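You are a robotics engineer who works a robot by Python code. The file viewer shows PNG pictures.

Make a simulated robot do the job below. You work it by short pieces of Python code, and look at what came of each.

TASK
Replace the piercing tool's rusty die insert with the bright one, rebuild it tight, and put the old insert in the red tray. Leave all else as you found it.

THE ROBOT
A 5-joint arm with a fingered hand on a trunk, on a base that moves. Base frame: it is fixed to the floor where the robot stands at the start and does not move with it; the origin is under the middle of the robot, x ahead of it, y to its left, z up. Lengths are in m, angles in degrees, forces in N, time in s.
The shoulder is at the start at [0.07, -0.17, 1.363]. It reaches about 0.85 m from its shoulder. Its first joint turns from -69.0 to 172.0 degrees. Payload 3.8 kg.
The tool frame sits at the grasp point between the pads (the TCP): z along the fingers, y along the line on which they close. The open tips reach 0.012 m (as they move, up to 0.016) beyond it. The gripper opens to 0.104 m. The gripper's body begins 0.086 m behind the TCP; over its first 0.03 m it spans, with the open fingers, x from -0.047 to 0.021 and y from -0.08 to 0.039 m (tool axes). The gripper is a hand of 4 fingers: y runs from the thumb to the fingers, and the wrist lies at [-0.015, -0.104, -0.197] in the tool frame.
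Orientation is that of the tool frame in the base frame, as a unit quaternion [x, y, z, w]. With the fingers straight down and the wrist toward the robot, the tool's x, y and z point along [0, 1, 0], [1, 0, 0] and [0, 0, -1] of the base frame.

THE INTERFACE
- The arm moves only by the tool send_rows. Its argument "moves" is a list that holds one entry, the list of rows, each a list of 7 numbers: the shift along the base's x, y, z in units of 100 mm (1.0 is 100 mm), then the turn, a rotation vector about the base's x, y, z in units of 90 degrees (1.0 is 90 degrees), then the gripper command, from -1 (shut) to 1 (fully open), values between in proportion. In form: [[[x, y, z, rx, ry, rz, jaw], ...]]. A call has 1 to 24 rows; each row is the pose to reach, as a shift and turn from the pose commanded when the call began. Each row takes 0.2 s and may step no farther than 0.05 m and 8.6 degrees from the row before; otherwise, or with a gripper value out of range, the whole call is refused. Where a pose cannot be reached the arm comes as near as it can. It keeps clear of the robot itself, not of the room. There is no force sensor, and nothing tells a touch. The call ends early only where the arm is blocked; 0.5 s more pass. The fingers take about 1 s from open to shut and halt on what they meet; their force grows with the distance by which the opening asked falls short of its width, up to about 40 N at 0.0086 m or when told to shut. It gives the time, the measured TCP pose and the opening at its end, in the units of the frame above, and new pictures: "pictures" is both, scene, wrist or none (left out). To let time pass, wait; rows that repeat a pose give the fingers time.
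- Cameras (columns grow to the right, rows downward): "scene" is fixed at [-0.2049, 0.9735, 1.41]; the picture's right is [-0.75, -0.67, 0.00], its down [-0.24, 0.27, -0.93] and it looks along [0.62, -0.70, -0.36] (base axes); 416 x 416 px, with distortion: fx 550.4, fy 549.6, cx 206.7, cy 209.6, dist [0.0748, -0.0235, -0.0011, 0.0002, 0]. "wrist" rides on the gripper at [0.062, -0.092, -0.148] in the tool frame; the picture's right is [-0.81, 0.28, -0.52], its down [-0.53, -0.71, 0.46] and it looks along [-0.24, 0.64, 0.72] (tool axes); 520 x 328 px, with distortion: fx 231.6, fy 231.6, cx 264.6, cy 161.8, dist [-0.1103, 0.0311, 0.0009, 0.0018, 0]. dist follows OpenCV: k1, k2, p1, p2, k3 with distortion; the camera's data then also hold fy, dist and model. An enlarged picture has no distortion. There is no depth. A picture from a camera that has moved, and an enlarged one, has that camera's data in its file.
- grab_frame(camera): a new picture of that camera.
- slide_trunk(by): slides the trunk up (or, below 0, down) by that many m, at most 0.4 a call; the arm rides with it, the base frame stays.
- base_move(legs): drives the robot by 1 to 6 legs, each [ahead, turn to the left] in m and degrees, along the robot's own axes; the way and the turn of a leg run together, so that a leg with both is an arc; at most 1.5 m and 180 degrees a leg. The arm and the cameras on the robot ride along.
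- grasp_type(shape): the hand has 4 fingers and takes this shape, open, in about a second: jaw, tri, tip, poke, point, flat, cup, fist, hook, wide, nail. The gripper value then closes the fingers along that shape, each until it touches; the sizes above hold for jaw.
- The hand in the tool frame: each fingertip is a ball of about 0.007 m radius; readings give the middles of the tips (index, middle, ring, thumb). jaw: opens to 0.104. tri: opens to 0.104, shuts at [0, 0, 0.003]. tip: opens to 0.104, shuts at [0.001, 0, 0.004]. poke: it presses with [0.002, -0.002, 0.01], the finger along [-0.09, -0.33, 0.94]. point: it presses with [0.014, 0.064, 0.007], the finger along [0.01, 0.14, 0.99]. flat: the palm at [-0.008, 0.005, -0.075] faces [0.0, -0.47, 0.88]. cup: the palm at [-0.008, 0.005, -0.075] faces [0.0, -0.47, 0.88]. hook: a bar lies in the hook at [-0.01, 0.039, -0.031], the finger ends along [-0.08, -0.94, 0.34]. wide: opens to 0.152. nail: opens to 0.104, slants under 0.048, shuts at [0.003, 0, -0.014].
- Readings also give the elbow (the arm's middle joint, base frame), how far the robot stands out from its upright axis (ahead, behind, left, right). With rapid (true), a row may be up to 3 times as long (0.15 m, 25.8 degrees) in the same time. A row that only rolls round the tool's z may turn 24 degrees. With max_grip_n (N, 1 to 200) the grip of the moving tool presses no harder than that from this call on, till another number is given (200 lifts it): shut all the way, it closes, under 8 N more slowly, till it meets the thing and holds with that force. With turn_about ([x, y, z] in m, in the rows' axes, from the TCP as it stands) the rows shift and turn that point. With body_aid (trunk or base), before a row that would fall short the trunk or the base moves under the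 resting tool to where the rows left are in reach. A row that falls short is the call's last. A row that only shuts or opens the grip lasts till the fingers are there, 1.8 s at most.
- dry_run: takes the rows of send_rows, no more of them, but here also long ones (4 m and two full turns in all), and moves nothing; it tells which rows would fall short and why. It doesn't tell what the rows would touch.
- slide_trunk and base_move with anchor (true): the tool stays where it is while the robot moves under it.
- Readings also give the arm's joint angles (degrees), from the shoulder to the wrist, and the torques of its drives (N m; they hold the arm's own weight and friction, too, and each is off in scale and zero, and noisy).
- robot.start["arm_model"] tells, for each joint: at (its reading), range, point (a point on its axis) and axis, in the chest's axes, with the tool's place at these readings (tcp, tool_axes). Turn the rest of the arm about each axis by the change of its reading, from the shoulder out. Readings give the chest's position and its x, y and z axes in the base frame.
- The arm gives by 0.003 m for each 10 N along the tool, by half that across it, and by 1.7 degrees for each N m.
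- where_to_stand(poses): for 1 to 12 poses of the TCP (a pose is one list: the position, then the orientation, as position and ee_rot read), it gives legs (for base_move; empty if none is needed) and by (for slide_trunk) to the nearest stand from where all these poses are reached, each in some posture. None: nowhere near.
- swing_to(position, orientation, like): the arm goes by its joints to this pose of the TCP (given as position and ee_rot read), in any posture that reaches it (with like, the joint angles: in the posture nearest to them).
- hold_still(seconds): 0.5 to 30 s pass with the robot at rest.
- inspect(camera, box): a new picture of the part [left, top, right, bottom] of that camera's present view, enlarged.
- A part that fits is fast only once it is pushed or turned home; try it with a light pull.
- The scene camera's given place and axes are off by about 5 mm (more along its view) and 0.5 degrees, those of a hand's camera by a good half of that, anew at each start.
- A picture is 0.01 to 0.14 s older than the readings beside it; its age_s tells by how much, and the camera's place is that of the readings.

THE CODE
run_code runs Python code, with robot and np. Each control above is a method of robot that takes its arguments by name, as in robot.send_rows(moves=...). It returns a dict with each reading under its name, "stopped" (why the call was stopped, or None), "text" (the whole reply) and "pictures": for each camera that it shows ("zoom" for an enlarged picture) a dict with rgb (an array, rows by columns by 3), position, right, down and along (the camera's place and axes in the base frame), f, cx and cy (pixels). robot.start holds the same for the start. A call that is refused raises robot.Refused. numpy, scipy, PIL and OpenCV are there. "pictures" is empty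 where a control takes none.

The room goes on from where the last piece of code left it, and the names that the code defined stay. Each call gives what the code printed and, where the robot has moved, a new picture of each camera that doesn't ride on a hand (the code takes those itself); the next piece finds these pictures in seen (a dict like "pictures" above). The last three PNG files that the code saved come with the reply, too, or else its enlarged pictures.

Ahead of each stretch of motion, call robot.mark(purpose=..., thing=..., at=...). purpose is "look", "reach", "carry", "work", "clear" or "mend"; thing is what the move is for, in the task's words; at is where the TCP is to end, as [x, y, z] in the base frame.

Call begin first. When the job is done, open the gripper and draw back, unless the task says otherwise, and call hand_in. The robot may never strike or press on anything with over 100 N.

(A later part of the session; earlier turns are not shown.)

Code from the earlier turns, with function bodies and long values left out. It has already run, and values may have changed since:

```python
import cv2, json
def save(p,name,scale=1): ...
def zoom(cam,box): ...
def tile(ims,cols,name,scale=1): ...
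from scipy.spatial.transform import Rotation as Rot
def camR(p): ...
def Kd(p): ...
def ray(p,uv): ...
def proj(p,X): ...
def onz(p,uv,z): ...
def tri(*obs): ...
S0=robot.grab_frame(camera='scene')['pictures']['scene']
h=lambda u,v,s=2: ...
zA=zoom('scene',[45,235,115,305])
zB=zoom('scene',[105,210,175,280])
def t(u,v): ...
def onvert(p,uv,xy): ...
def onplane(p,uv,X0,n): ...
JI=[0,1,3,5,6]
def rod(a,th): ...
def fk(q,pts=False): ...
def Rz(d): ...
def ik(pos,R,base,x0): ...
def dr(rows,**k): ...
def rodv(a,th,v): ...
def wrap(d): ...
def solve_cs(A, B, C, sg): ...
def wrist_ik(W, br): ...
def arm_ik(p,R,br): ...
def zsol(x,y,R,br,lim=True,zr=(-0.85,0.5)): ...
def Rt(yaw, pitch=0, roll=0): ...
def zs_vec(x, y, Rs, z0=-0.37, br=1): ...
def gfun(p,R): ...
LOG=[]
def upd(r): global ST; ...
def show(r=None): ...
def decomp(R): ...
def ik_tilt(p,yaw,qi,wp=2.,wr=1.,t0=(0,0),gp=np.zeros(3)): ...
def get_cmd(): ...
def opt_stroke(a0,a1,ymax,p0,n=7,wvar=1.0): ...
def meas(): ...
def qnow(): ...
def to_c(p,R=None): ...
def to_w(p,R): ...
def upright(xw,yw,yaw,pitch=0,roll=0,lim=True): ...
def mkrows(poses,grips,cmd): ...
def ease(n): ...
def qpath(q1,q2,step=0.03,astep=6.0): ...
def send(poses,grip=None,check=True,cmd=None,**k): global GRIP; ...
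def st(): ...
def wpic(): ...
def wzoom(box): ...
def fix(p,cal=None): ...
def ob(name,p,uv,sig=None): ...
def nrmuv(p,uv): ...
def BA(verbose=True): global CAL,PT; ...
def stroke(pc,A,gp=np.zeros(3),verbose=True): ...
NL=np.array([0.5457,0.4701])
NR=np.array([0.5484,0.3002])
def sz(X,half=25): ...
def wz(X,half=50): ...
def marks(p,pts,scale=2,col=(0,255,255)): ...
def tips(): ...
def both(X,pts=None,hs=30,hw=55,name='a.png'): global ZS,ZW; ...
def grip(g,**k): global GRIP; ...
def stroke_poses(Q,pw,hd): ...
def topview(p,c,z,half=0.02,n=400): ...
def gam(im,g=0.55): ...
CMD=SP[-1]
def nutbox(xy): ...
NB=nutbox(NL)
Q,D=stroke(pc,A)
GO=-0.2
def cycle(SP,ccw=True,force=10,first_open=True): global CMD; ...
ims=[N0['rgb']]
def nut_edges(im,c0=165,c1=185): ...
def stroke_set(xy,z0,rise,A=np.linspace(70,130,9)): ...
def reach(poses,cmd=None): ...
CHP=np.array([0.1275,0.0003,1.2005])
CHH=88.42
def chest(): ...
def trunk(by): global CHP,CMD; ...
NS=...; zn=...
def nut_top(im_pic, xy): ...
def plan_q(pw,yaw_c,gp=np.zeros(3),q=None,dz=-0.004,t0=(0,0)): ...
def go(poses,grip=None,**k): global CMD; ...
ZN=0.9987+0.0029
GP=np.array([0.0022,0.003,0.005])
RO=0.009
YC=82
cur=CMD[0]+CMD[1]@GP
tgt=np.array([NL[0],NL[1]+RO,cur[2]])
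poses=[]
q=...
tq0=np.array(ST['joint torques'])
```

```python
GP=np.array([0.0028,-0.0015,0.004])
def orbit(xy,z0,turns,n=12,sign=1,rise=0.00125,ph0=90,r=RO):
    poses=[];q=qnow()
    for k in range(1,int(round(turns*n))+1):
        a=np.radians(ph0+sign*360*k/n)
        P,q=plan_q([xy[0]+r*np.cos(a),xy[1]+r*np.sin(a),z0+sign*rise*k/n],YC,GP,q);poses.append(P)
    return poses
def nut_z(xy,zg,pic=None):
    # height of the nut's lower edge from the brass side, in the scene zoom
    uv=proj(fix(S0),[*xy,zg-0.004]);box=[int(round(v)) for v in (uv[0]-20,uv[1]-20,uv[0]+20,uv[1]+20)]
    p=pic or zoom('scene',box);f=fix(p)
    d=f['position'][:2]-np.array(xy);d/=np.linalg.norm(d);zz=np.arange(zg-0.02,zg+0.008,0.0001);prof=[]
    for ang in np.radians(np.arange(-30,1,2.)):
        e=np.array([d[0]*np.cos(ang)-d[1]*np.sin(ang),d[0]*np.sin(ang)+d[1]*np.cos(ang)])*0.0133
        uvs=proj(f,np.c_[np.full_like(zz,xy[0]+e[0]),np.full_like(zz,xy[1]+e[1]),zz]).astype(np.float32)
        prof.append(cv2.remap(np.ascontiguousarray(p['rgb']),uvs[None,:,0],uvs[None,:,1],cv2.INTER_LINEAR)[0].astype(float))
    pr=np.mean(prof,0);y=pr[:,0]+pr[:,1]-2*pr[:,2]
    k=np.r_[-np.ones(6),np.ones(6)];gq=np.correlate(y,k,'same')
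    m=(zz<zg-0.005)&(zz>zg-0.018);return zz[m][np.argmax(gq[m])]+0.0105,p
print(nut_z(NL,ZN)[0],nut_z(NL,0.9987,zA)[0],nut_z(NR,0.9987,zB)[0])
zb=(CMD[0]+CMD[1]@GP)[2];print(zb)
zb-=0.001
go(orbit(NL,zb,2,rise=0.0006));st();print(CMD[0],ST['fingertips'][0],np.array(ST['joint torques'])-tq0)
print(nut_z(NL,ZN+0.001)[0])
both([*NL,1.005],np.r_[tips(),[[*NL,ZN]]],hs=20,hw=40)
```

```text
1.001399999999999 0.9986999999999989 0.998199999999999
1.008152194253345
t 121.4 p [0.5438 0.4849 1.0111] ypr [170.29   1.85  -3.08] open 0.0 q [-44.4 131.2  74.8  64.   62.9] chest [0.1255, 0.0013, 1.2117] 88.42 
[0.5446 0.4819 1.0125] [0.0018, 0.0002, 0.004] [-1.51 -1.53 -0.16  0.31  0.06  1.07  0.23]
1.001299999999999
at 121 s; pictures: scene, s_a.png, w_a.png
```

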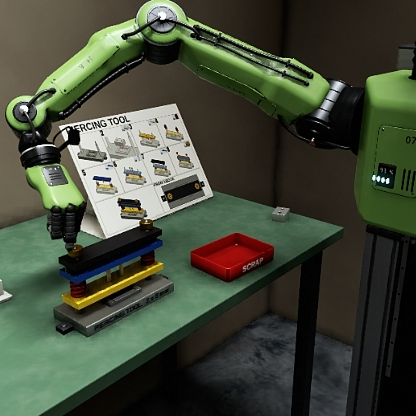

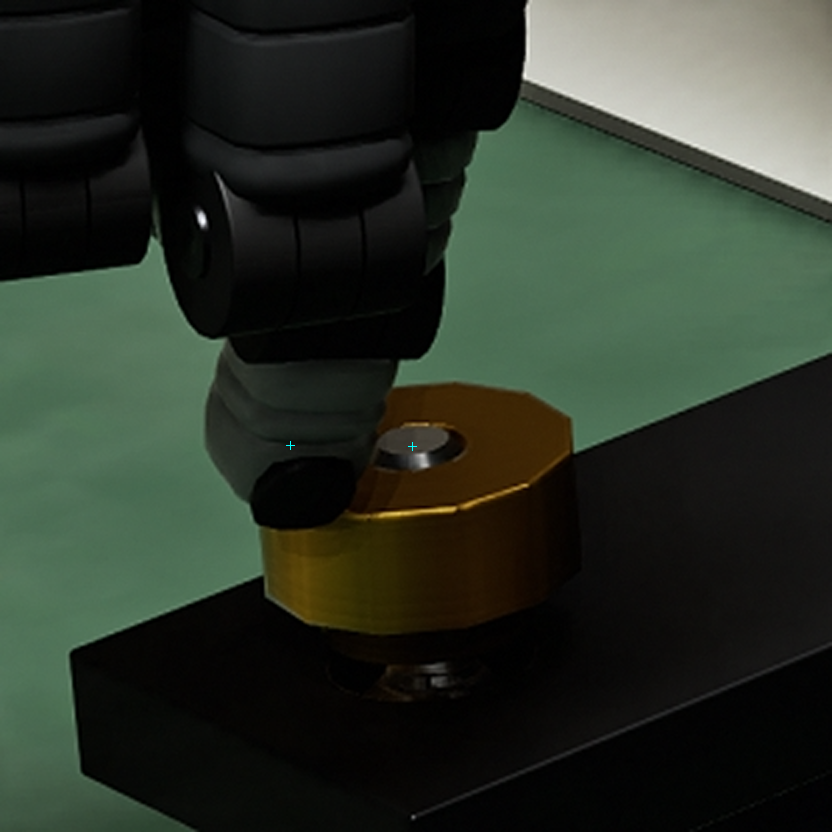

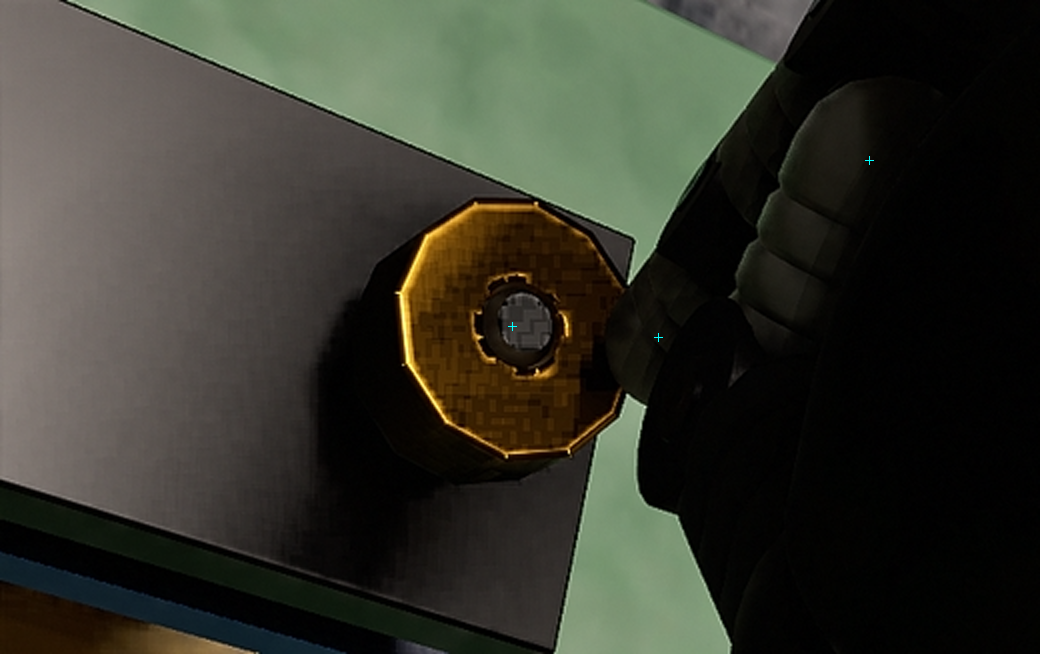

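```python
def get_cmd(n=10):
    F=[]
    for k in range(n):
        d=(k-(n-1)/2)*0.001/n
        r=robot.dry_run(moves=[[[d*10,d*10,d*10,0,0,0,1]]])
        F.append(np.array(r['fingertips at the last pose, as now bent (base frame)'])-d)
    F=np.mean(F,0);L=np.array(ST['fingertips'])
    R,rs=Rot.align_vectors(F-F.mean(0),L-L.mean(0));R=R.as_matrix()
    if rs>0.00025: print('get_cmd rssd',rs)
    return F.mean(0)-R@L.mean(0),R
c=get_cmd(20);print('robot',c[0],np.round(decomp(c[1]),2));print('mine ',CMD[0],np.round(decomp(CMD[1]),2));st()
def offman(P):
    p,R=to_c(*P);e=1e-4
    g=gfun(p,R);gr=np.array([(gfun(p+e*np.eye(3)[i],R)-g)/e for i in range(3)])
    return g/np.linalg.norm(gr),Rz(CHH)@gr/np.linalg.norm(gr),g
print(offman(c),offman(CMD))
nv=offman(c)[1]
for s in (1,-1):
    for L in (0.012,0.01225,0.0125,0.01275):
        d=robot.dry_run(moves=[[[*(s*L*10*nv),0,0,0,1]]]);print(s,L,d['text'].split('short by')[1][:28] if 'short by' in d['text'] else d['text'][:30])
```

```text
get_cmd rssd 0.001540133794703797
robot [0.545  0.4826 1.012 ] [170.73   1.62  -2.29]
mine  [0.5446 0.4819 1.0125] [170.42   1.13  -2.81]
t 121.4 p [0.5438 0.4849 1.0111] ypr [170.29   1.85  -3.08] open 0.0 q [-44.4 131.2  74.8  64.   62.9] chest [0.1255, 0.0013, 1.2117] 88.42 
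(np.float64(0.001390737113966613), array([ 0.0423,  0.9674, -0.2497]), np.float64(0.3654769717859205)) (np.float64(0.0009478447859407081), array([ 0.0433,  0.9674, -0.2495]), np.float64(0.2540134431159054))
1 0.012  0.011 m and 0.0 degrees; th
1 0.01225  0.011 m and 0.0 degrees; th
1 0.0125  0.011 m and 0.0 degrees; th
1 0.01275  0.012 m and 0.0 degrees; th
-1 0.012  0.012 m and 0.0 degrees; no
-1 0.01225  0.013 m and 0.0 degrees; no
-1 0.0125  0.013 m and 0.0 degrees; no
-1 0.01275  0.013 m and 0.0 degrees; no
at 121 s; pictures: scene
```

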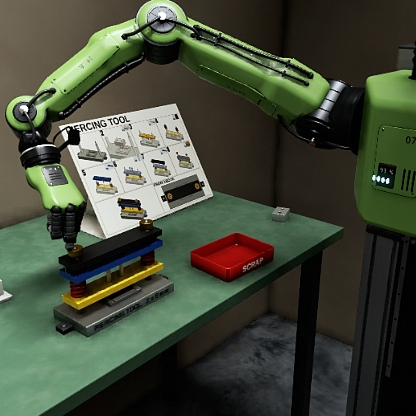

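```python
upd(robot.hold_still(seconds=0.5));st();print(ST['fingertips'],np.array(ST['joint torques'])-tq0,ST['chest axes'][2])
c=get_cmd(20);print('robot',c[0],np.round(decomp(c[1]),2));print('mine ',CMD[0],np.round(decomp(CMD[1]),2))
print('fk',to_w(*fk(qnow()))[0],np.round(decomp(to_w(*fk(qnow()))[1]),2), tips()[0])
print(nut_z(NL,ZN+0.001)[0])
both([*NL,1.005],np.r_[tips(),[[*NL,ZN]]],hs=20,hw=40)
```

```text
t 121.9 p [0.5448 0.484  1.0111] ypr [170.21   1.76  -3.16] open 0.0 q [-44.3 131.1  74.9  63.9  62.9] chest [0.1262, 0.0019, 1.2113] 88.42 
[[0.0018, 0.0002, 0.004], [-0.0095, -0.0046, -0.0474], [-0.0242, -0.0066, -0.0547], [0.0063, -0.0024, -0.0403]] [-2.17 -2.15  0.05  0.77  0.06  2.06  0.28] [-0.0008, 0.0021, 1.0]
get_cmd rssd 0.001540133794703797
robot [0.545  0.4826 1.012 ] [170.73   1.62  -2.29]
mine  [0.5446 0.4819 1.0125] [170.42   1.13  -2.81]
fk [0.5448 0.4832 1.0114] [170.13   1.62  -3.09] [0.5445 0.4825 1.007 ]
1.001299999999999
at 122 s; pictures: scene, s_a.png, w_a.png
```

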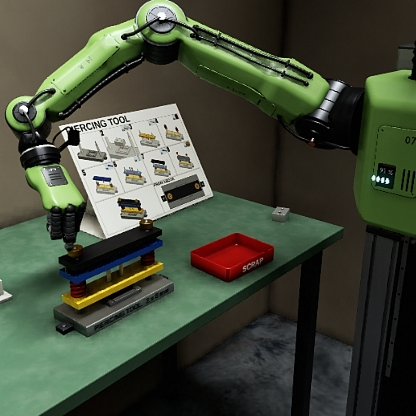

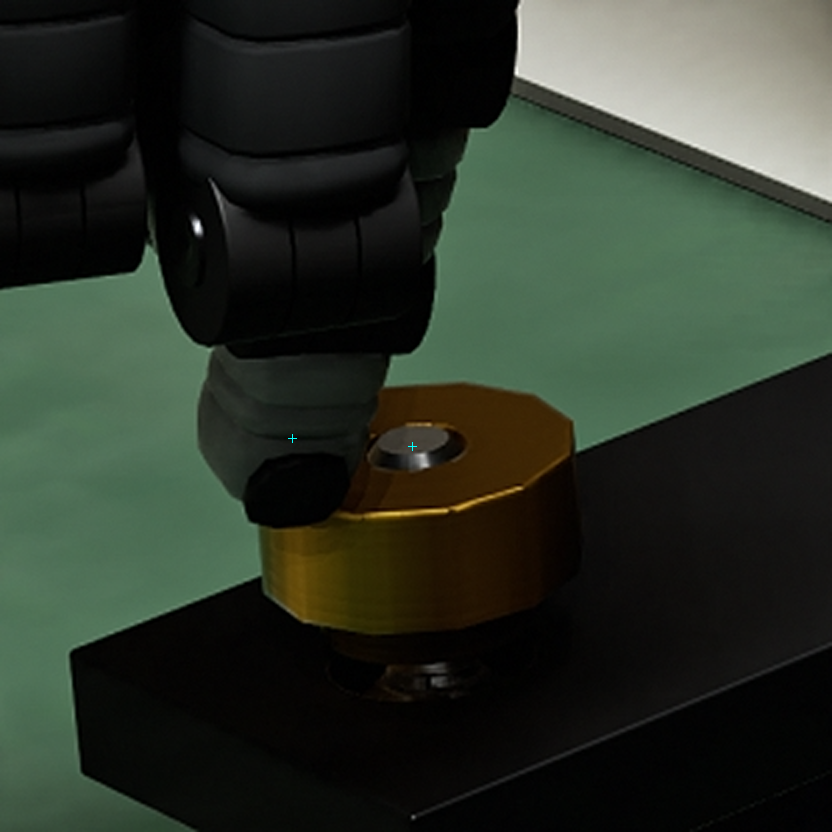

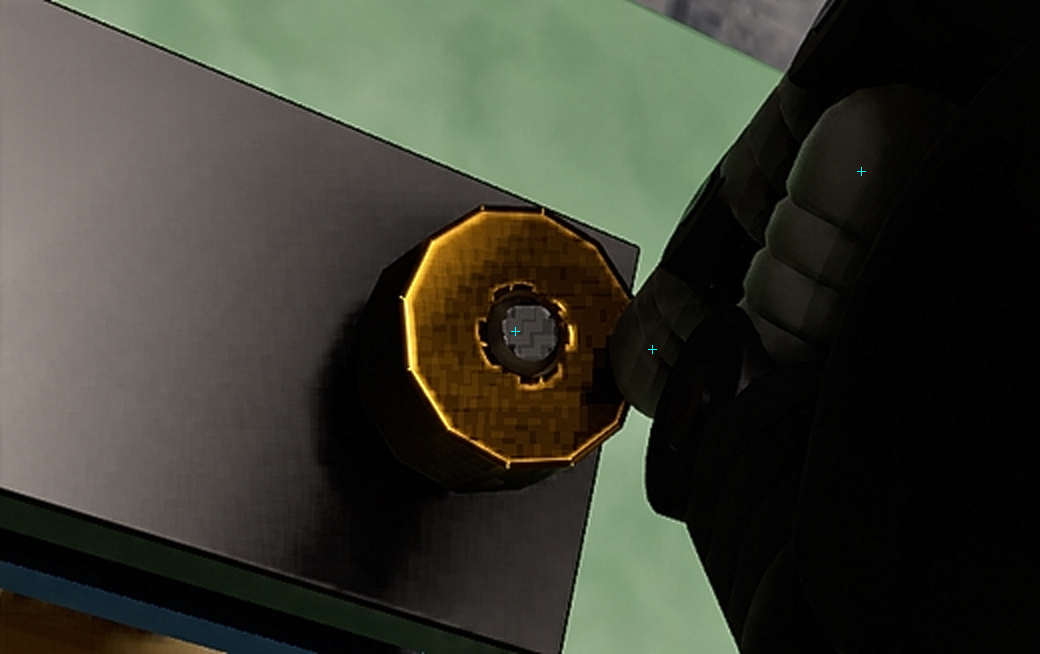

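```python
def probe(cmd):
    nv=offman(cmd)[1];est=[]
    for s in (1,-1):
        v=[]
        for L in (0.012,0.01233,0.01267):
            t_=robot.dry_run(moves=[[[*(s*L*10*nv),0,0,0,1]]])['text']
            v.append(L-float(t_.split('short by')[1].split('m')[0]))
        est.append(s*np.mean(v))
    return np.mean(est),nv,est
def chest_est(n=1):
    E=[]
    for l in LOG[-n:]:
        q=np.array(l['joint angles'])[JI];E.append(np.array(l['position'])-Rz(CHH)@fk(q)[0])
    return np.mean(E,0)
def resync():
    global CMD
    P=to_w(*fk(qnow()));e,nv,est=probe(P)
    new=(P[0]-e*nv,P[1])
    print('resync: dp',new[0]-CMD[0],'drot',np.degrees(Rot.from_matrix(new[1]@CMD[1].T).as_rotvec()).round(2),'off',np.round(est,4),'chest est-CHP',chest_est()-CHP,np.array(ST['chest position'])-CHP)
    CMD=new
robot.mark(purpose='reach',thing='left brass nut',at=[*NL,1.0])
trunk(0.022);upd(robot.grasp_type(shape='tri'));GRIP=1.0;st();resync()
def plan_q(pw,yaw_c,gp=np.zeros(3),q=None,dz=0,t0=(0,0)):
    pc=to_c(pw);pc[2]-=dz
    q,d,e=ik_tilt(pc,yaw_c,qnow() if q is None else q,gp=gp,t0=t0)
    R=Rz(CHH)@fk(q)[1]
    if e>5e-4: print('plan_q err',e,d)
    return (np.array(pw)-R@gp,R),q
p,R,q=upright(*NL,CHH+80);print(p)
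go(qpath(qnow(),q,step=0.01),grip=GO);st()
print(nut_z(NL,ZN)[0])
trunk(1.0014-0.005+0.004-CMD[0][2]);st();print(CMD[0])
both([*NL,1.0],np.r_[tips(),[[*NL,1.0014]]],hs=24,hw=45)
```

```text
t 123.8 p [0.5456 0.4829 1.0346] ypr [170.3    1.62  -2.98] open 0.0944 q [-44.5 131.1  74.5  64.4  62.9] chest [0.1277, -0.0002, 1.232] 88.42 
resync: dp [ 0.0014  0.0005 -0.0011] drot [-0.07 -0.47 -0.22] off [ 0.0007 -0.0007] chest est-CHP [-0.0004  0.0005  0.0012] [ 0.0002 -0.0005 -0.0003]
[0.5457 0.4701 1.0246]
t 124.7 p [0.5461 0.4708 1.0251] ypr [168.55   0.07  -0.09] open 0.0496 q [-45.  129.6  74.9  65.4  64.6] chest [0.1277, -0.0003, 1.232] 88.42 
1.001199999999999
t 125.8 p [0.5452 0.4703 1.0012] ypr [168.55   0.15  -0.18] open 0.0415 q [-45.2 129.6  74.9  65.1  64.5] chest [0.1279, -0.0005, 1.2104] 88.42 
[0.5456 0.4701 1.0004]
at 126 s; pictures: scene, s_a.png, w_a.png
```

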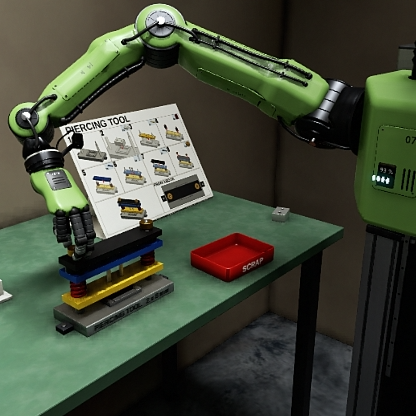

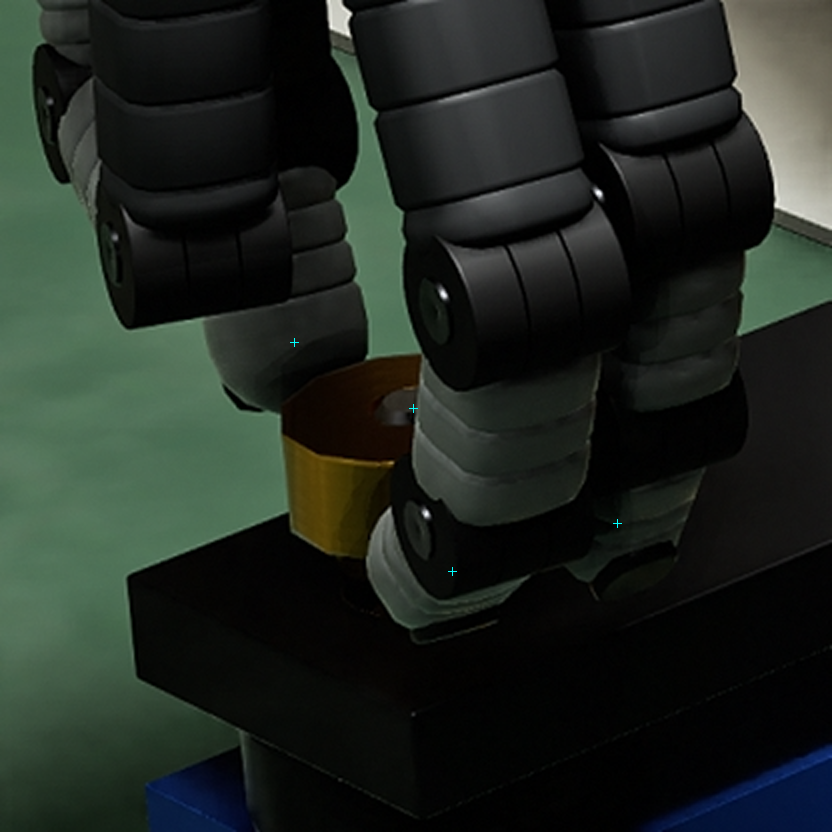

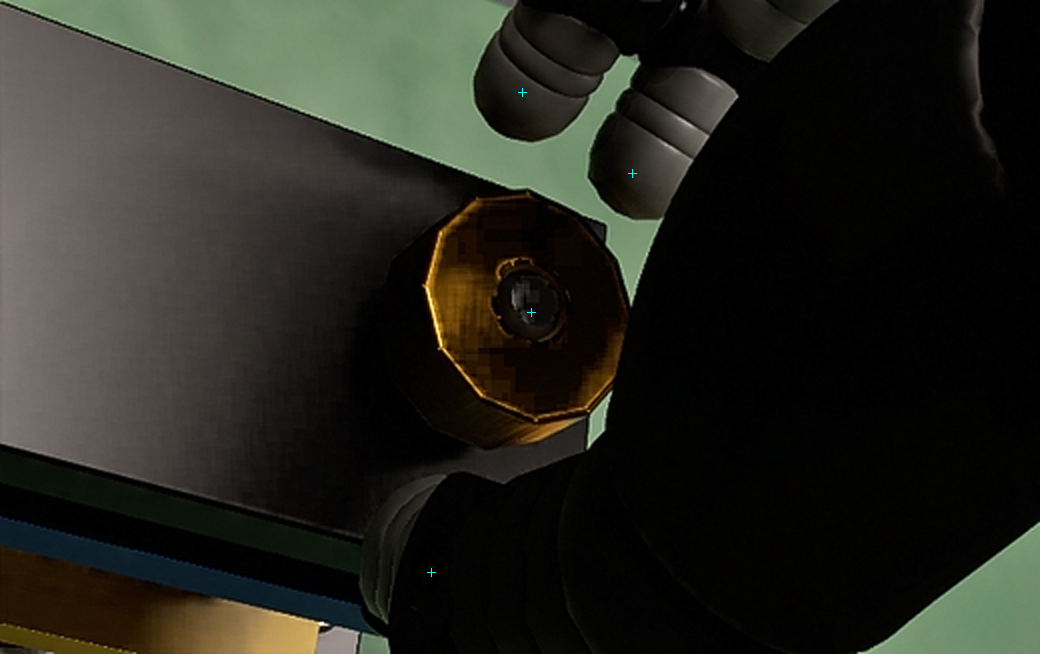

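```python
robot.mark(purpose='work',thing='lift left brass nut off its stud',at=[*NL,1.03])
grip(-1,max_grip_n=10);st();tq0=np.array(ST['joint torques'])
trunk(0.004);st();print(CMD[0],np.array(ST['joint torques'])-tq0,ST['fingertips'])
both([*NL,1.0],np.r_[tips(),[[*NL,1.0014]]],hs=24,hw=45)
```

```text
t 127.0 p [0.545  0.4707 1.0009] ypr [168.55   0.07  -0.09] open 0.0203 q [-45.2 129.5  75.   65.1  64.5] chest [0.128, -0.0001, 1.2104] 88.42 
t 127.9 p [0.5455 0.4694 1.0015] ypr [168.55   0.     0.  ] open 0.0184 q [-45.1 129.6  75.   65.3  64.6] chest [0.1283, 0.0006, 1.211] 88.42 
[0.5456 0.4701 1.0044] [ 4.07  1.33 -0.18 -1.56  0.   -0.12 -0.03] [[0.0081, 0.0162, 0.0039], [-0.0091, 0.0166, 0.0038], [-0.0238, -0.0054, -0.0627], [0.0001, -0.0181, 0.0035]]
at 128 s; pictures: scene, s_a.png, w_a.png
```

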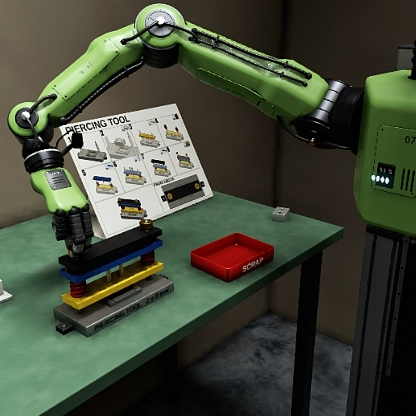

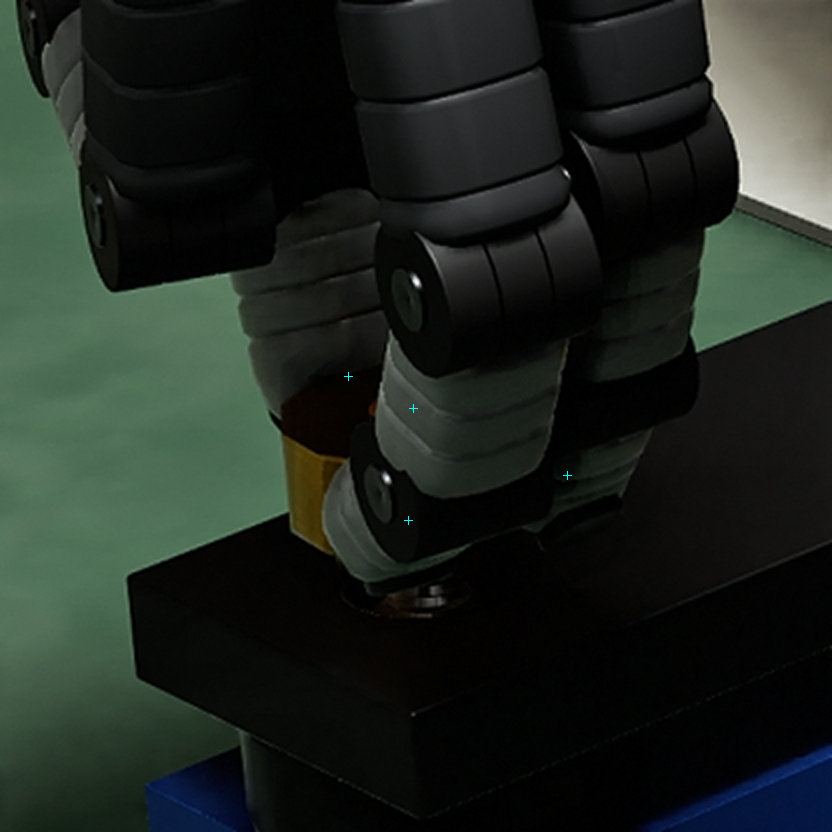

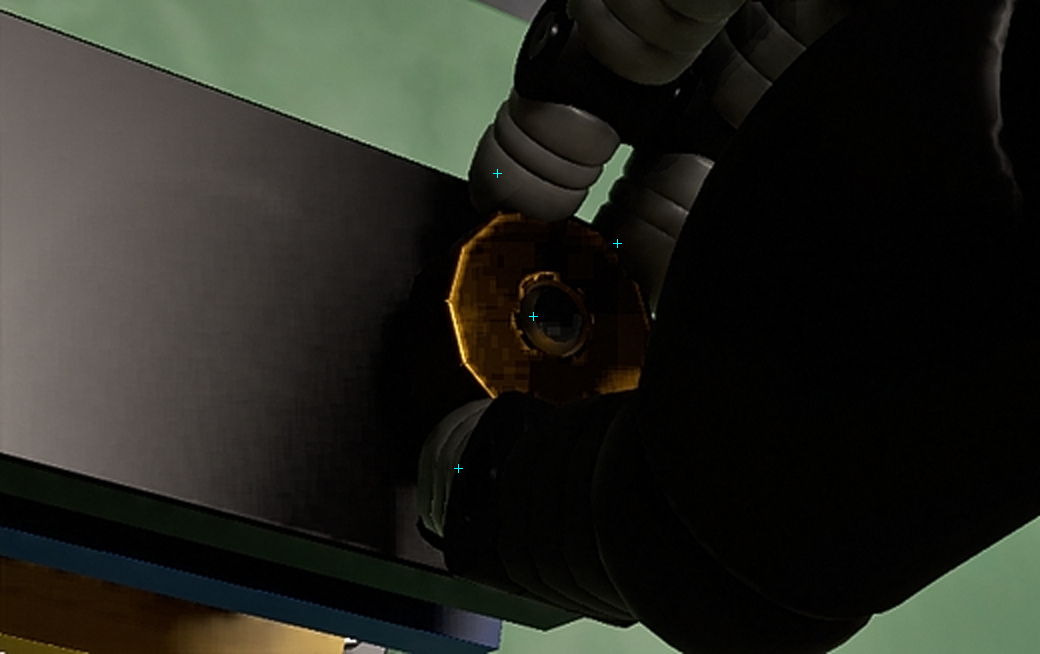

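```python
robot.mark(purpose='work',thing='unscrew left brass nut',at=[*NL,1.002])
trunk(-0.002)
def stroke_set(xy,z0,rise,A=np.linspace(70,130,9)):
    out=[];q=Q[0]
    for k,a in enumerate(A):
        P,q=plan_q([*xy,z0+rise*k/(len(A)-1)],a,q=q);out.append(P)
    return out
SP=stroke_set(NL,CMD[0][2],0,np.linspace(80,130,8))
go(SP[1:]);st();print(nut_z(NL,1.002)[0],ST['joint torques'])
zn=1.001
for k in range(2):
    SP=stroke_set(NL,zn,0.0015)
    if cycle(SP) is None: break
    zn+=0.0002;st();z_,p_=nut_z(NL,1.002);print(z_,ST['joint torques'])
save(p_,'a.png',2)
```

```text
t 130.2 p [0.5456 0.4697 1.0013] ypr [-141.52   -2.78   -3.11] open 0.0181 q [-62.5 143.2  53.4  96.3  20.7] chest [0.1284, 0.0006, 1.2111] 88.42 
1.001499999999999 [22.19, 6.54, -0.35, -6.52, 0.02, 0.9, -0.1]
t 136.8 p [0.5458 0.4698 1.0013] ypr [-141.51   -2.82   -3.47] open 0.0192 q [-62.4 143.   53.5  96.1  20.6] chest [0.1285, 0.0005, 1.2111] 88.42 
1.001599999999999 [22.76, 6.84, -0.44, -6.0, -0.04, 1.27, 0.04]
t 143.2 p [0.5435 0.4697 1.0028] ypr [-141.41   -2.82   -3.22] open 0.0173 q [-62.3 143.1  53.6  96.3  20.7] chest [0.1278, 0.0006, 1.2111] 88.42 
1.001899999999999 [20.72, 5.03, -0.46, -6.14, -0.03, 1.32, 0.12]
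at 143 s; pictures: scene, a.png
```

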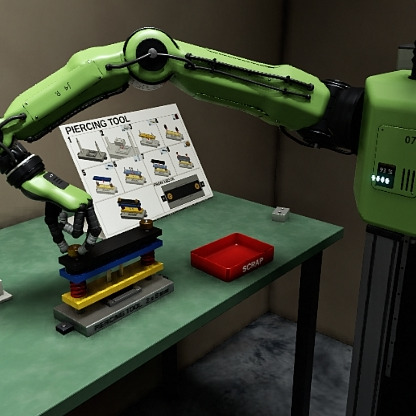

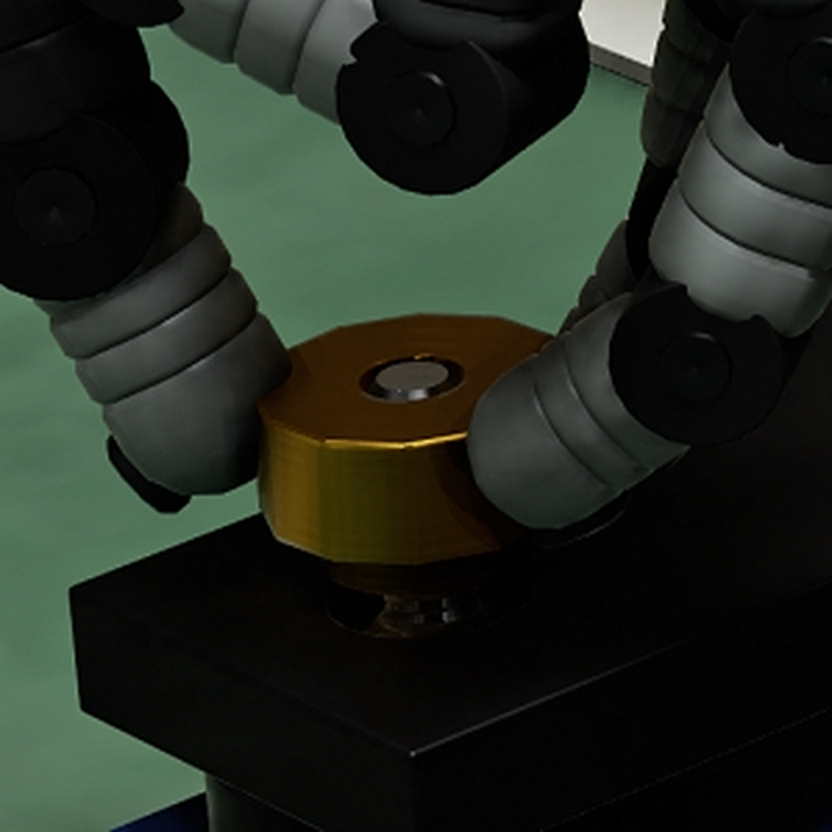

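```python
ZN=1.0019;GP=np.array([0.0026,0.0003,0.0034]);YC=85
def orbit(xy,z0,turns,n=12,sign=1,rise=0.0018,ph0=90,r=0.0183,r0=None,verbose=False):
    poses=[];q=Q[2]
    for k in range(1,int(round(turns*n))+1):
        a=np.radians(ph0+sign*360*k/n);rr=r if r0 is None or k>1 else (r+r0)/2
        P,q=plan_q([xy[0]+rr*np.cos(a),xy[1]+rr*np.sin(a),z0+sign*rise*k/n],YC,GP,q);poses.append(P)
    if verbose: print([tuple(np.round(decomp(P[1])[1:],1)) for P in poses[:n]])
    return poses
print(to_c(CMD[0]))
o=orbit(NL,ZN-0.005,1,verbose=True)
```

```text
[ 0.4812 -0.4051 -0.2074]
[(np.float64(3.0), np.float64(-6.1)), (np.float64(2.0), np.float64(-4.4)), (np.float64(0.8), np.float64(-1.9)), (np.float64(-0.3), np.float64(0.7)), (np.float64(-1.1), np.float64(2.6)), (np.float64(-1.3), np.float64(3.1)), (np.float64(-1.0), np.float64(2.2)), (np.float64(-0.1), np.float64(0.2)), (np.float64(1.1), np.float64(-2.2)), (np.float64(2.2), np.float64(-4.5)), (np.float64(3.1), np.float64(-6.1)), (np.float64(3.3), np.float64(-6.6))]
at 143 s; pictures: none, as the robot has not moved
```

```python
robot.mark(purpose='work',thing='spin left brass nut off with a fingertip',at=[NL[0],NL[1]+0.02,ZN])
def shape(s):
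    global GRIP
    upd(robot.grasp_type(shape=s));GRIP=1.0
def lin(p1,yaw1,gp,n,grip=None):
    cur=CMD[0]+CMD[1]@gp;y0=wrap(decomp(CMD[1])[0]-CHH);poses=[];q=qnow()
    for s in ease(n):
        P,q=plan_q(cur+(np.array(p1)-cur)*s,y0+(yaw1-y0)*s,gp,q);poses.append(P)
    return poses
grip(GO);trunk(0.022)
zb=ZN-0.0052
UP=0.034
go(lin([NL[0],NL[1]+0.024,zb+UP],YC,GP,7));shape('poke');trunk(-UP);st()
print(to_c(CMD[0]))
both([*NL,1.0],np.r_[tips(),[[*NL,ZN]]],hs=24,hw=45)
```

```text
t 150.7 p [0.5449 0.4952 1.002 ] ypr [173.41   3.71  -7.61] open 0.0 q [-44.  132.3  75.4  61.4  58.4] chest [0.1271, -0.0005, 1.1983] 88.42 
[ 0.5073 -0.4047 -0.1977]
at 151 s; pictures: scene, s_a.png, w_a.png
```

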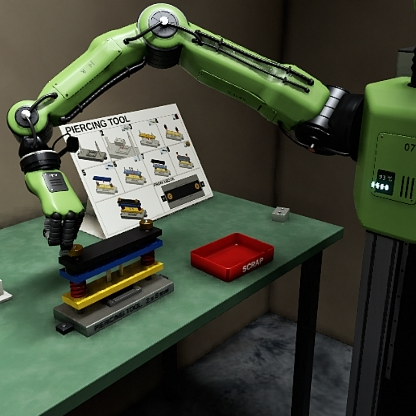

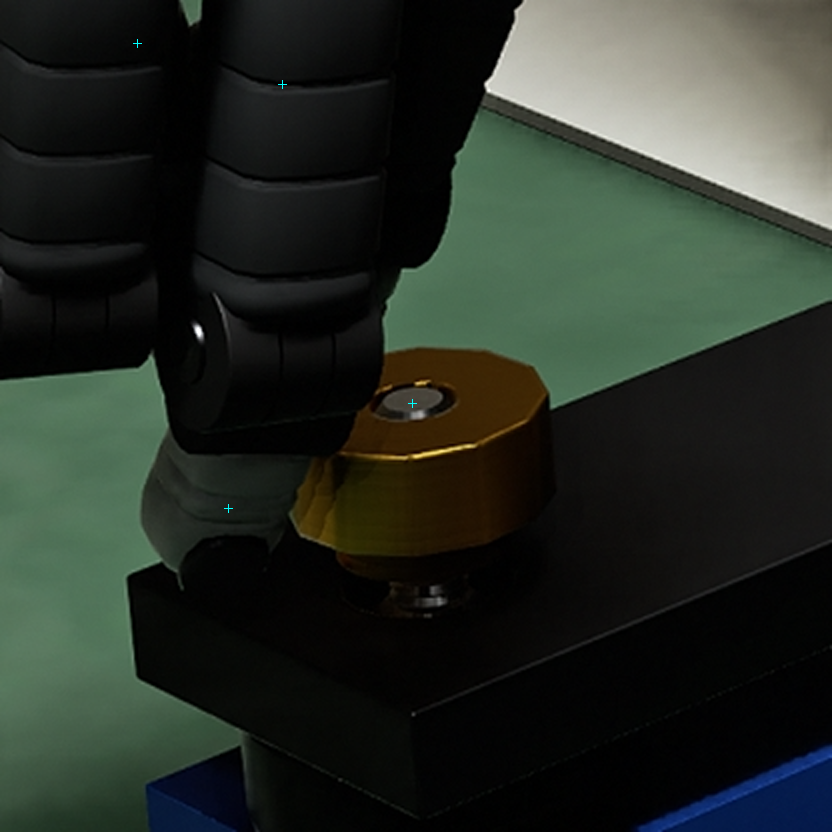

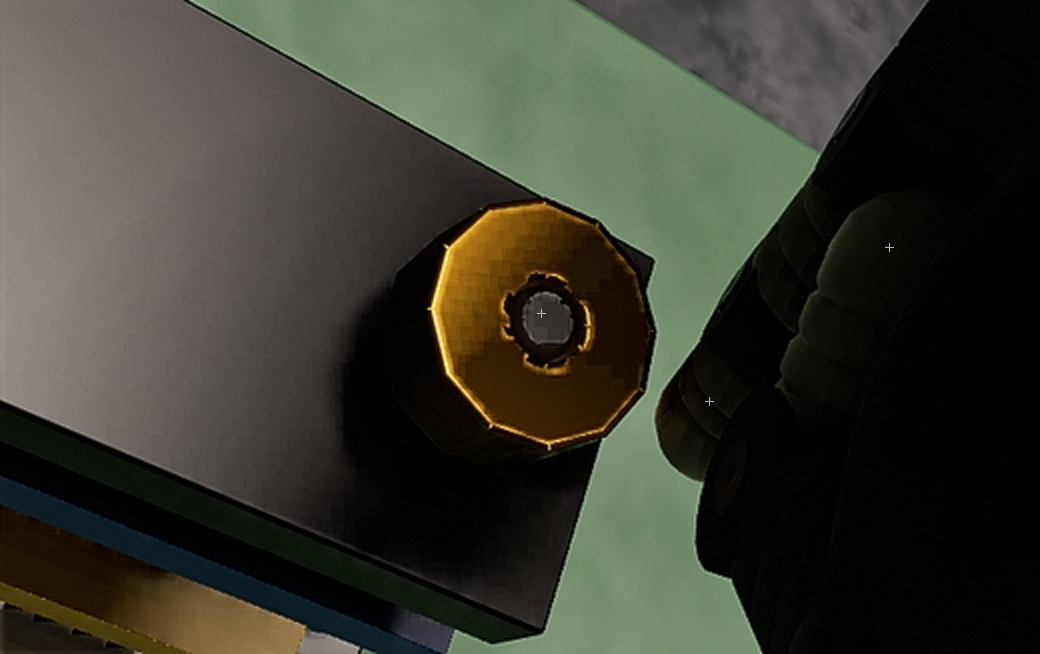

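```python
print(ST['fingertips'][0],tips()[0]);tq0=np.array(ST['joint torques'])
go(orbit(NL,zb,1,n=16,r0=0.024,rise=0.0012));st();print(CMD[0],ST['fingertips'][0],tips()[0]-[*NL,0],np.array(ST['joint torques'])-tq0)
print(nut_z(NL,ZN+0.001)[0])
both([*NL,1.0],np.r_[tips(),[[*NL,ZN]]],hs=24,hw=45)
```

```text
[0.002, 0.0009, 0.0026] [0.544  0.4937 0.9991]
t 154.4 p [0.5446 0.4903 1.0012] ypr [173.51   3.09  -5.7 ] open 0.0 q [-44.3 132.2  75.   63.1  59.3] chest [0.1268, -0.0005, 1.1978] 88.42 
[0.5461 0.4906 1.0016] [0.002, 0.0009, 0.0026] [-0.002   0.0186  0.9984] [ 0.01  0.21 -0.05  0.4  -0.02  0.16  0.05]
1.0022999999999989
at 154 s; pictures: scene, s_a.png, w_a.png
```

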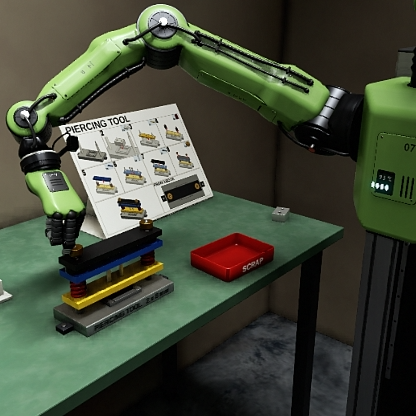

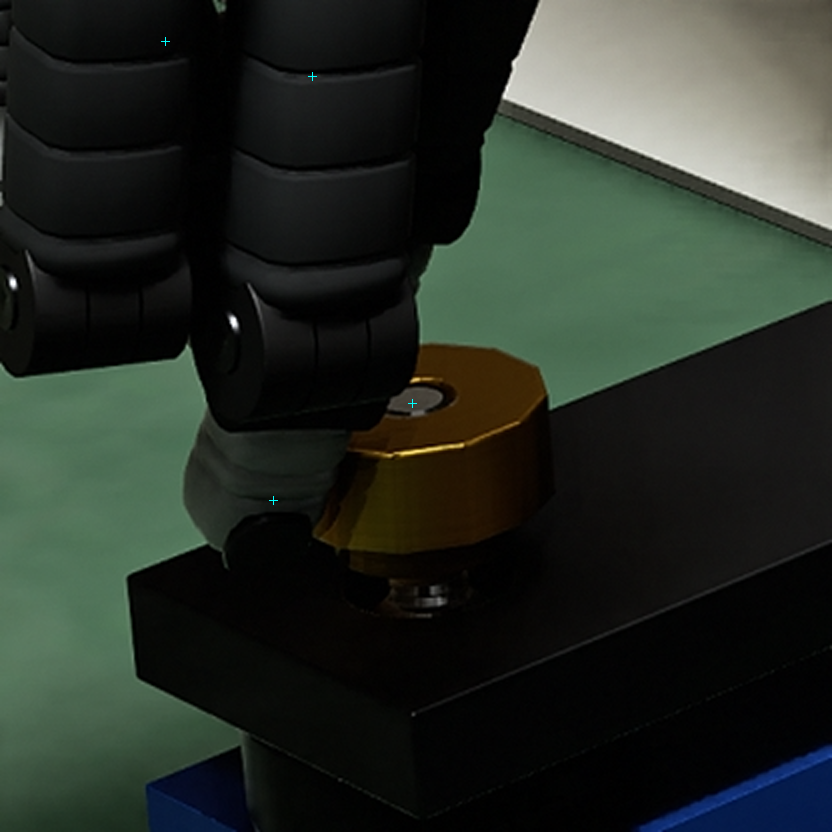

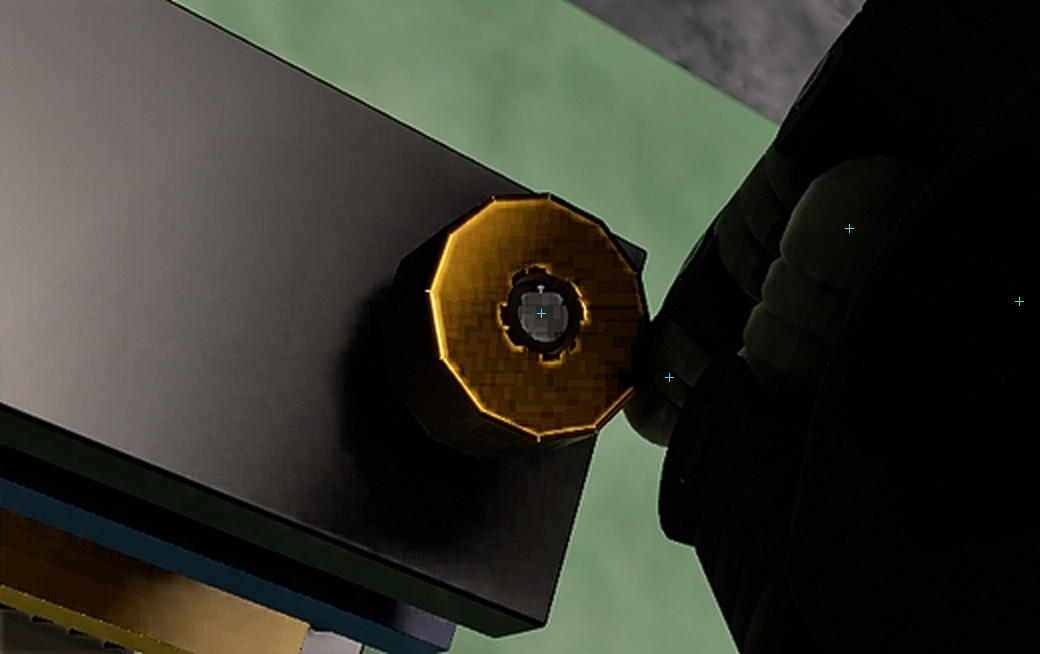

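```python
ZN=1.0023;zb=ZN-0.0062
go(orbit(NL,zb,2,n=12,r=0.0163,rise=0.0014));st();print(CMD[0],ST['fingertips'][0],tips()[0]-[*NL,0],np.array(ST['joint torques'])-tq0)
print(nut_z(NL,ZN+0.003)[0])
both([*NL,1.0],np.r_[tips(),[[*NL,ZN]]],hs=24,hw=45)
```

```text
t 159.9 p [0.5449 0.4899 1.0028] ypr [173.54   2.61  -5.67] open 0.0 q [-44.3 132.   74.6  63.9  59.1] chest [0.1281, -0.0004, 1.1988] 88.42 
[0.5461 0.4886 1.0025] [0.0023, -0.0014, 0.0032] [0.0005 0.0177 0.9995] [ 0.09 -0.13  0.06  1.71 -0.02  0.87  0.15]
1.0043999999999988
at 160 s; pictures: scene, s_a.png, w_a.png
```

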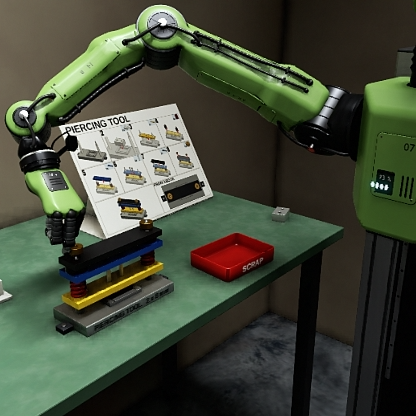

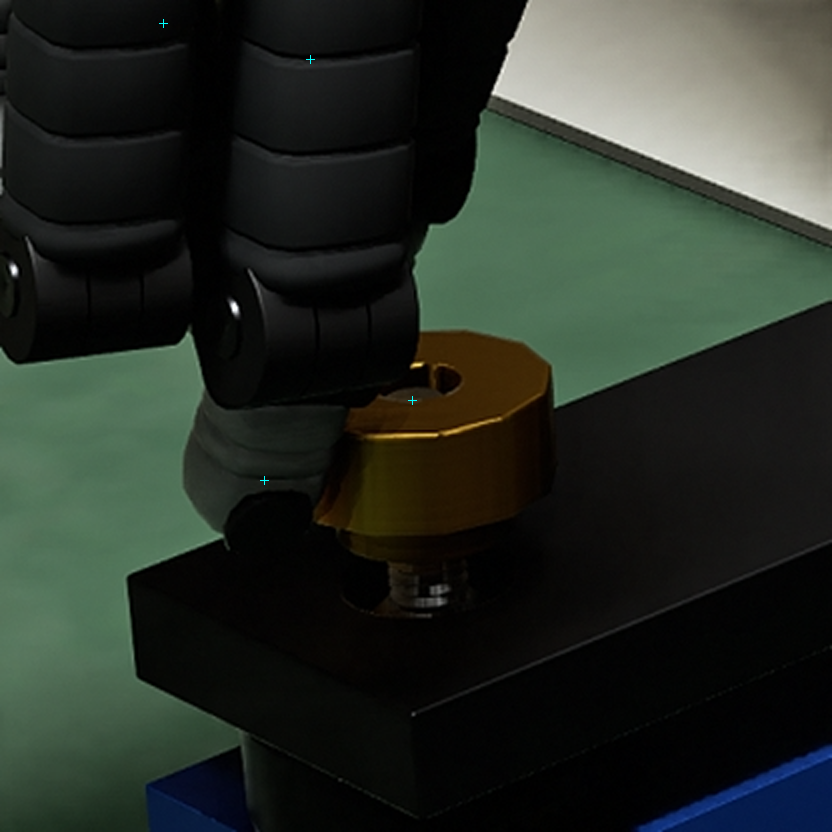

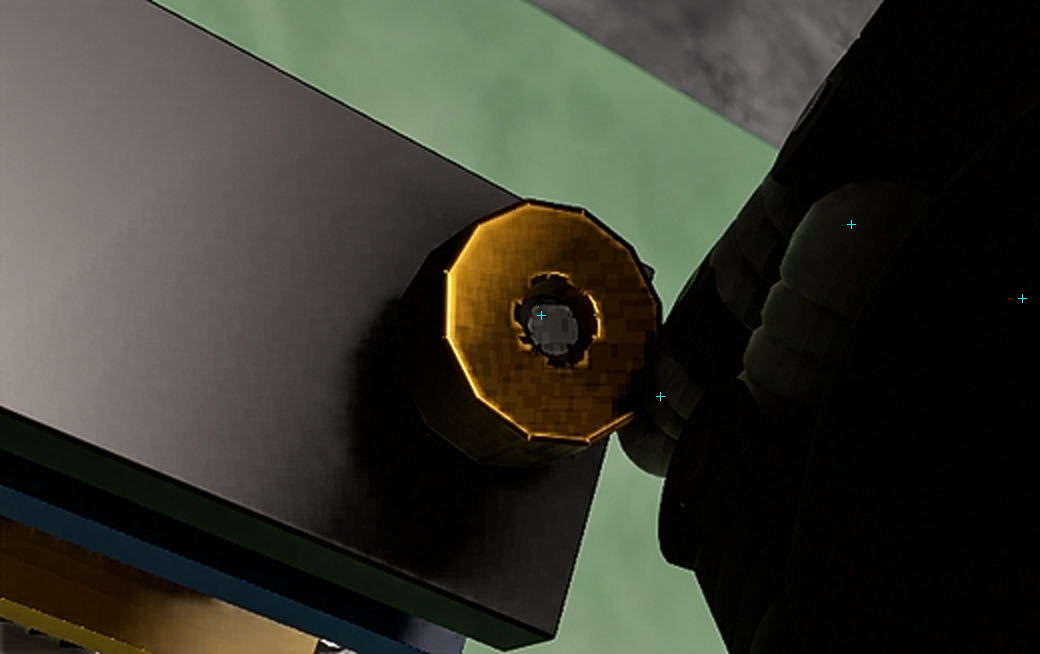

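```python
ZN=1.0044;ims=[]
while ZN<1.0112:
    zb=ZN-0.0062
    if go(orbit(NL,zb,2,n=12,r=0.0160,rise=0.0012)) is None: break
    z_,p_=nut_z(NL,ZN+0.0025);ims.append(gam(p_['rgb'],0.7));print(ST['time'],round(z_,4),ST['fingertips'][0],tips()[0]-[*NL,0],np.array(ST['joint torques'])-tq0)
    d=z_-ZN;ZN=z_
    if d<0.001 or d>0.004: break
tile(ims[-3:],3,'a.png',1.5)
```

```text
165.5 1.0037 [0.0016, 0.0069, 0.0055] [-0.0085  0.018   1.0002] [ 1.42  0.18 -0.07  0.3  -0.03  0.19 -0.01]
at 166 s; pictures: scene, a.png
```

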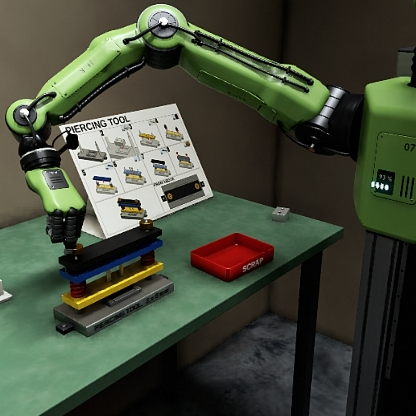

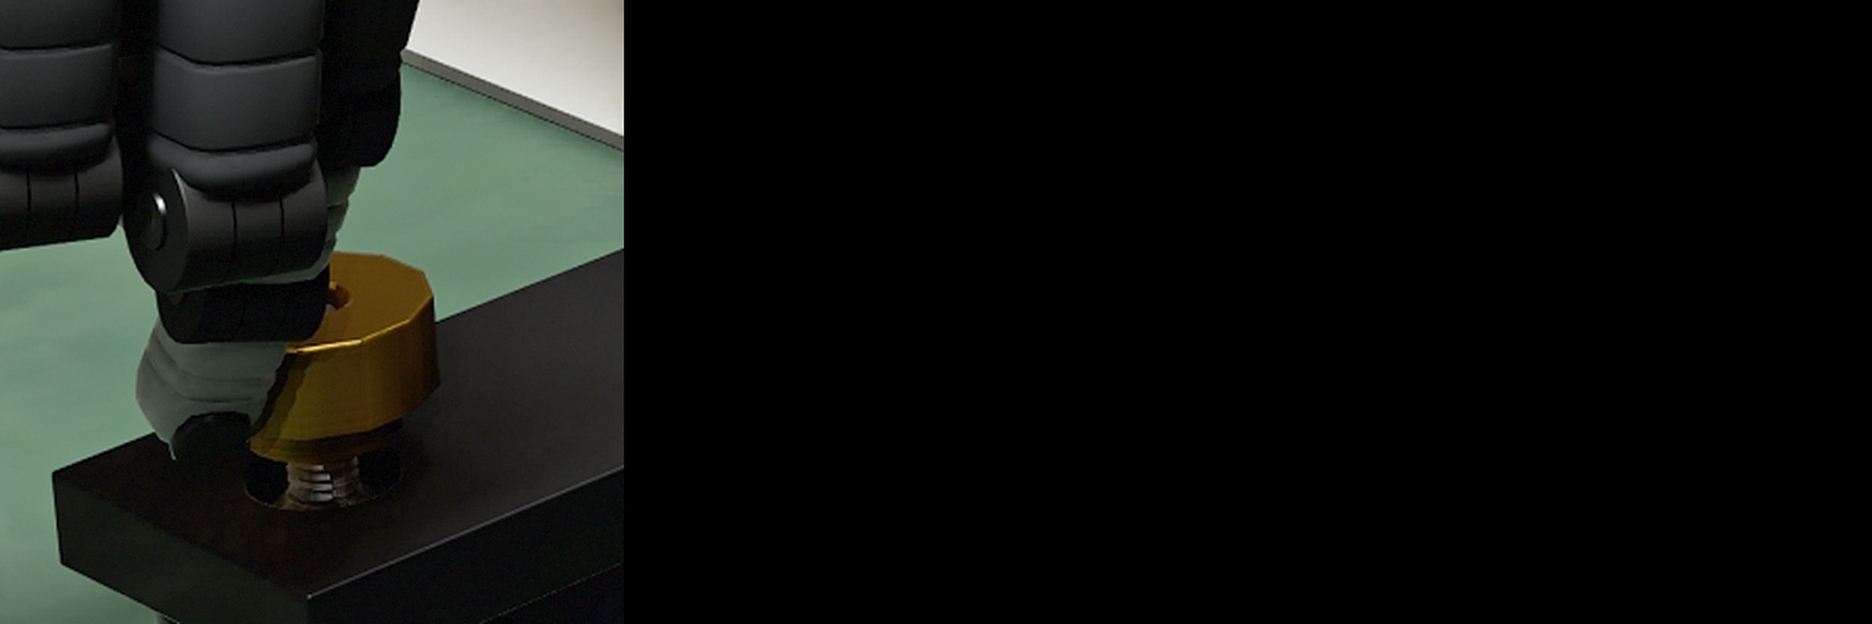

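```python
upd(robot.hold_still(seconds=0.5));st();print(ST['fingertips'][0],tips()[0]-[*NL,0],np.array(ST['joint torques'])-tq0)
both([*NL,1.0],np.r_[tips(),[[*NL,1.004]]],hs=24,hw=45)
```

```text
t 166.1 p [0.5433 0.4892 1.0055] ypr [173.32   2.29  -5.33] open 0.0 q [-43.9 131.9  74.6  64.3  59.7] chest [0.1269, 0.0014, 1.1993] 88.42 
[0.0019, -0.0002, 0.0033] [-0.0022  0.0175  1.002 ] [ 0.53  0.13 -0.02  0.39  0.02  0.65  0.14]
at 166 s; pictures: scene, s_a.png, w_a.png
```

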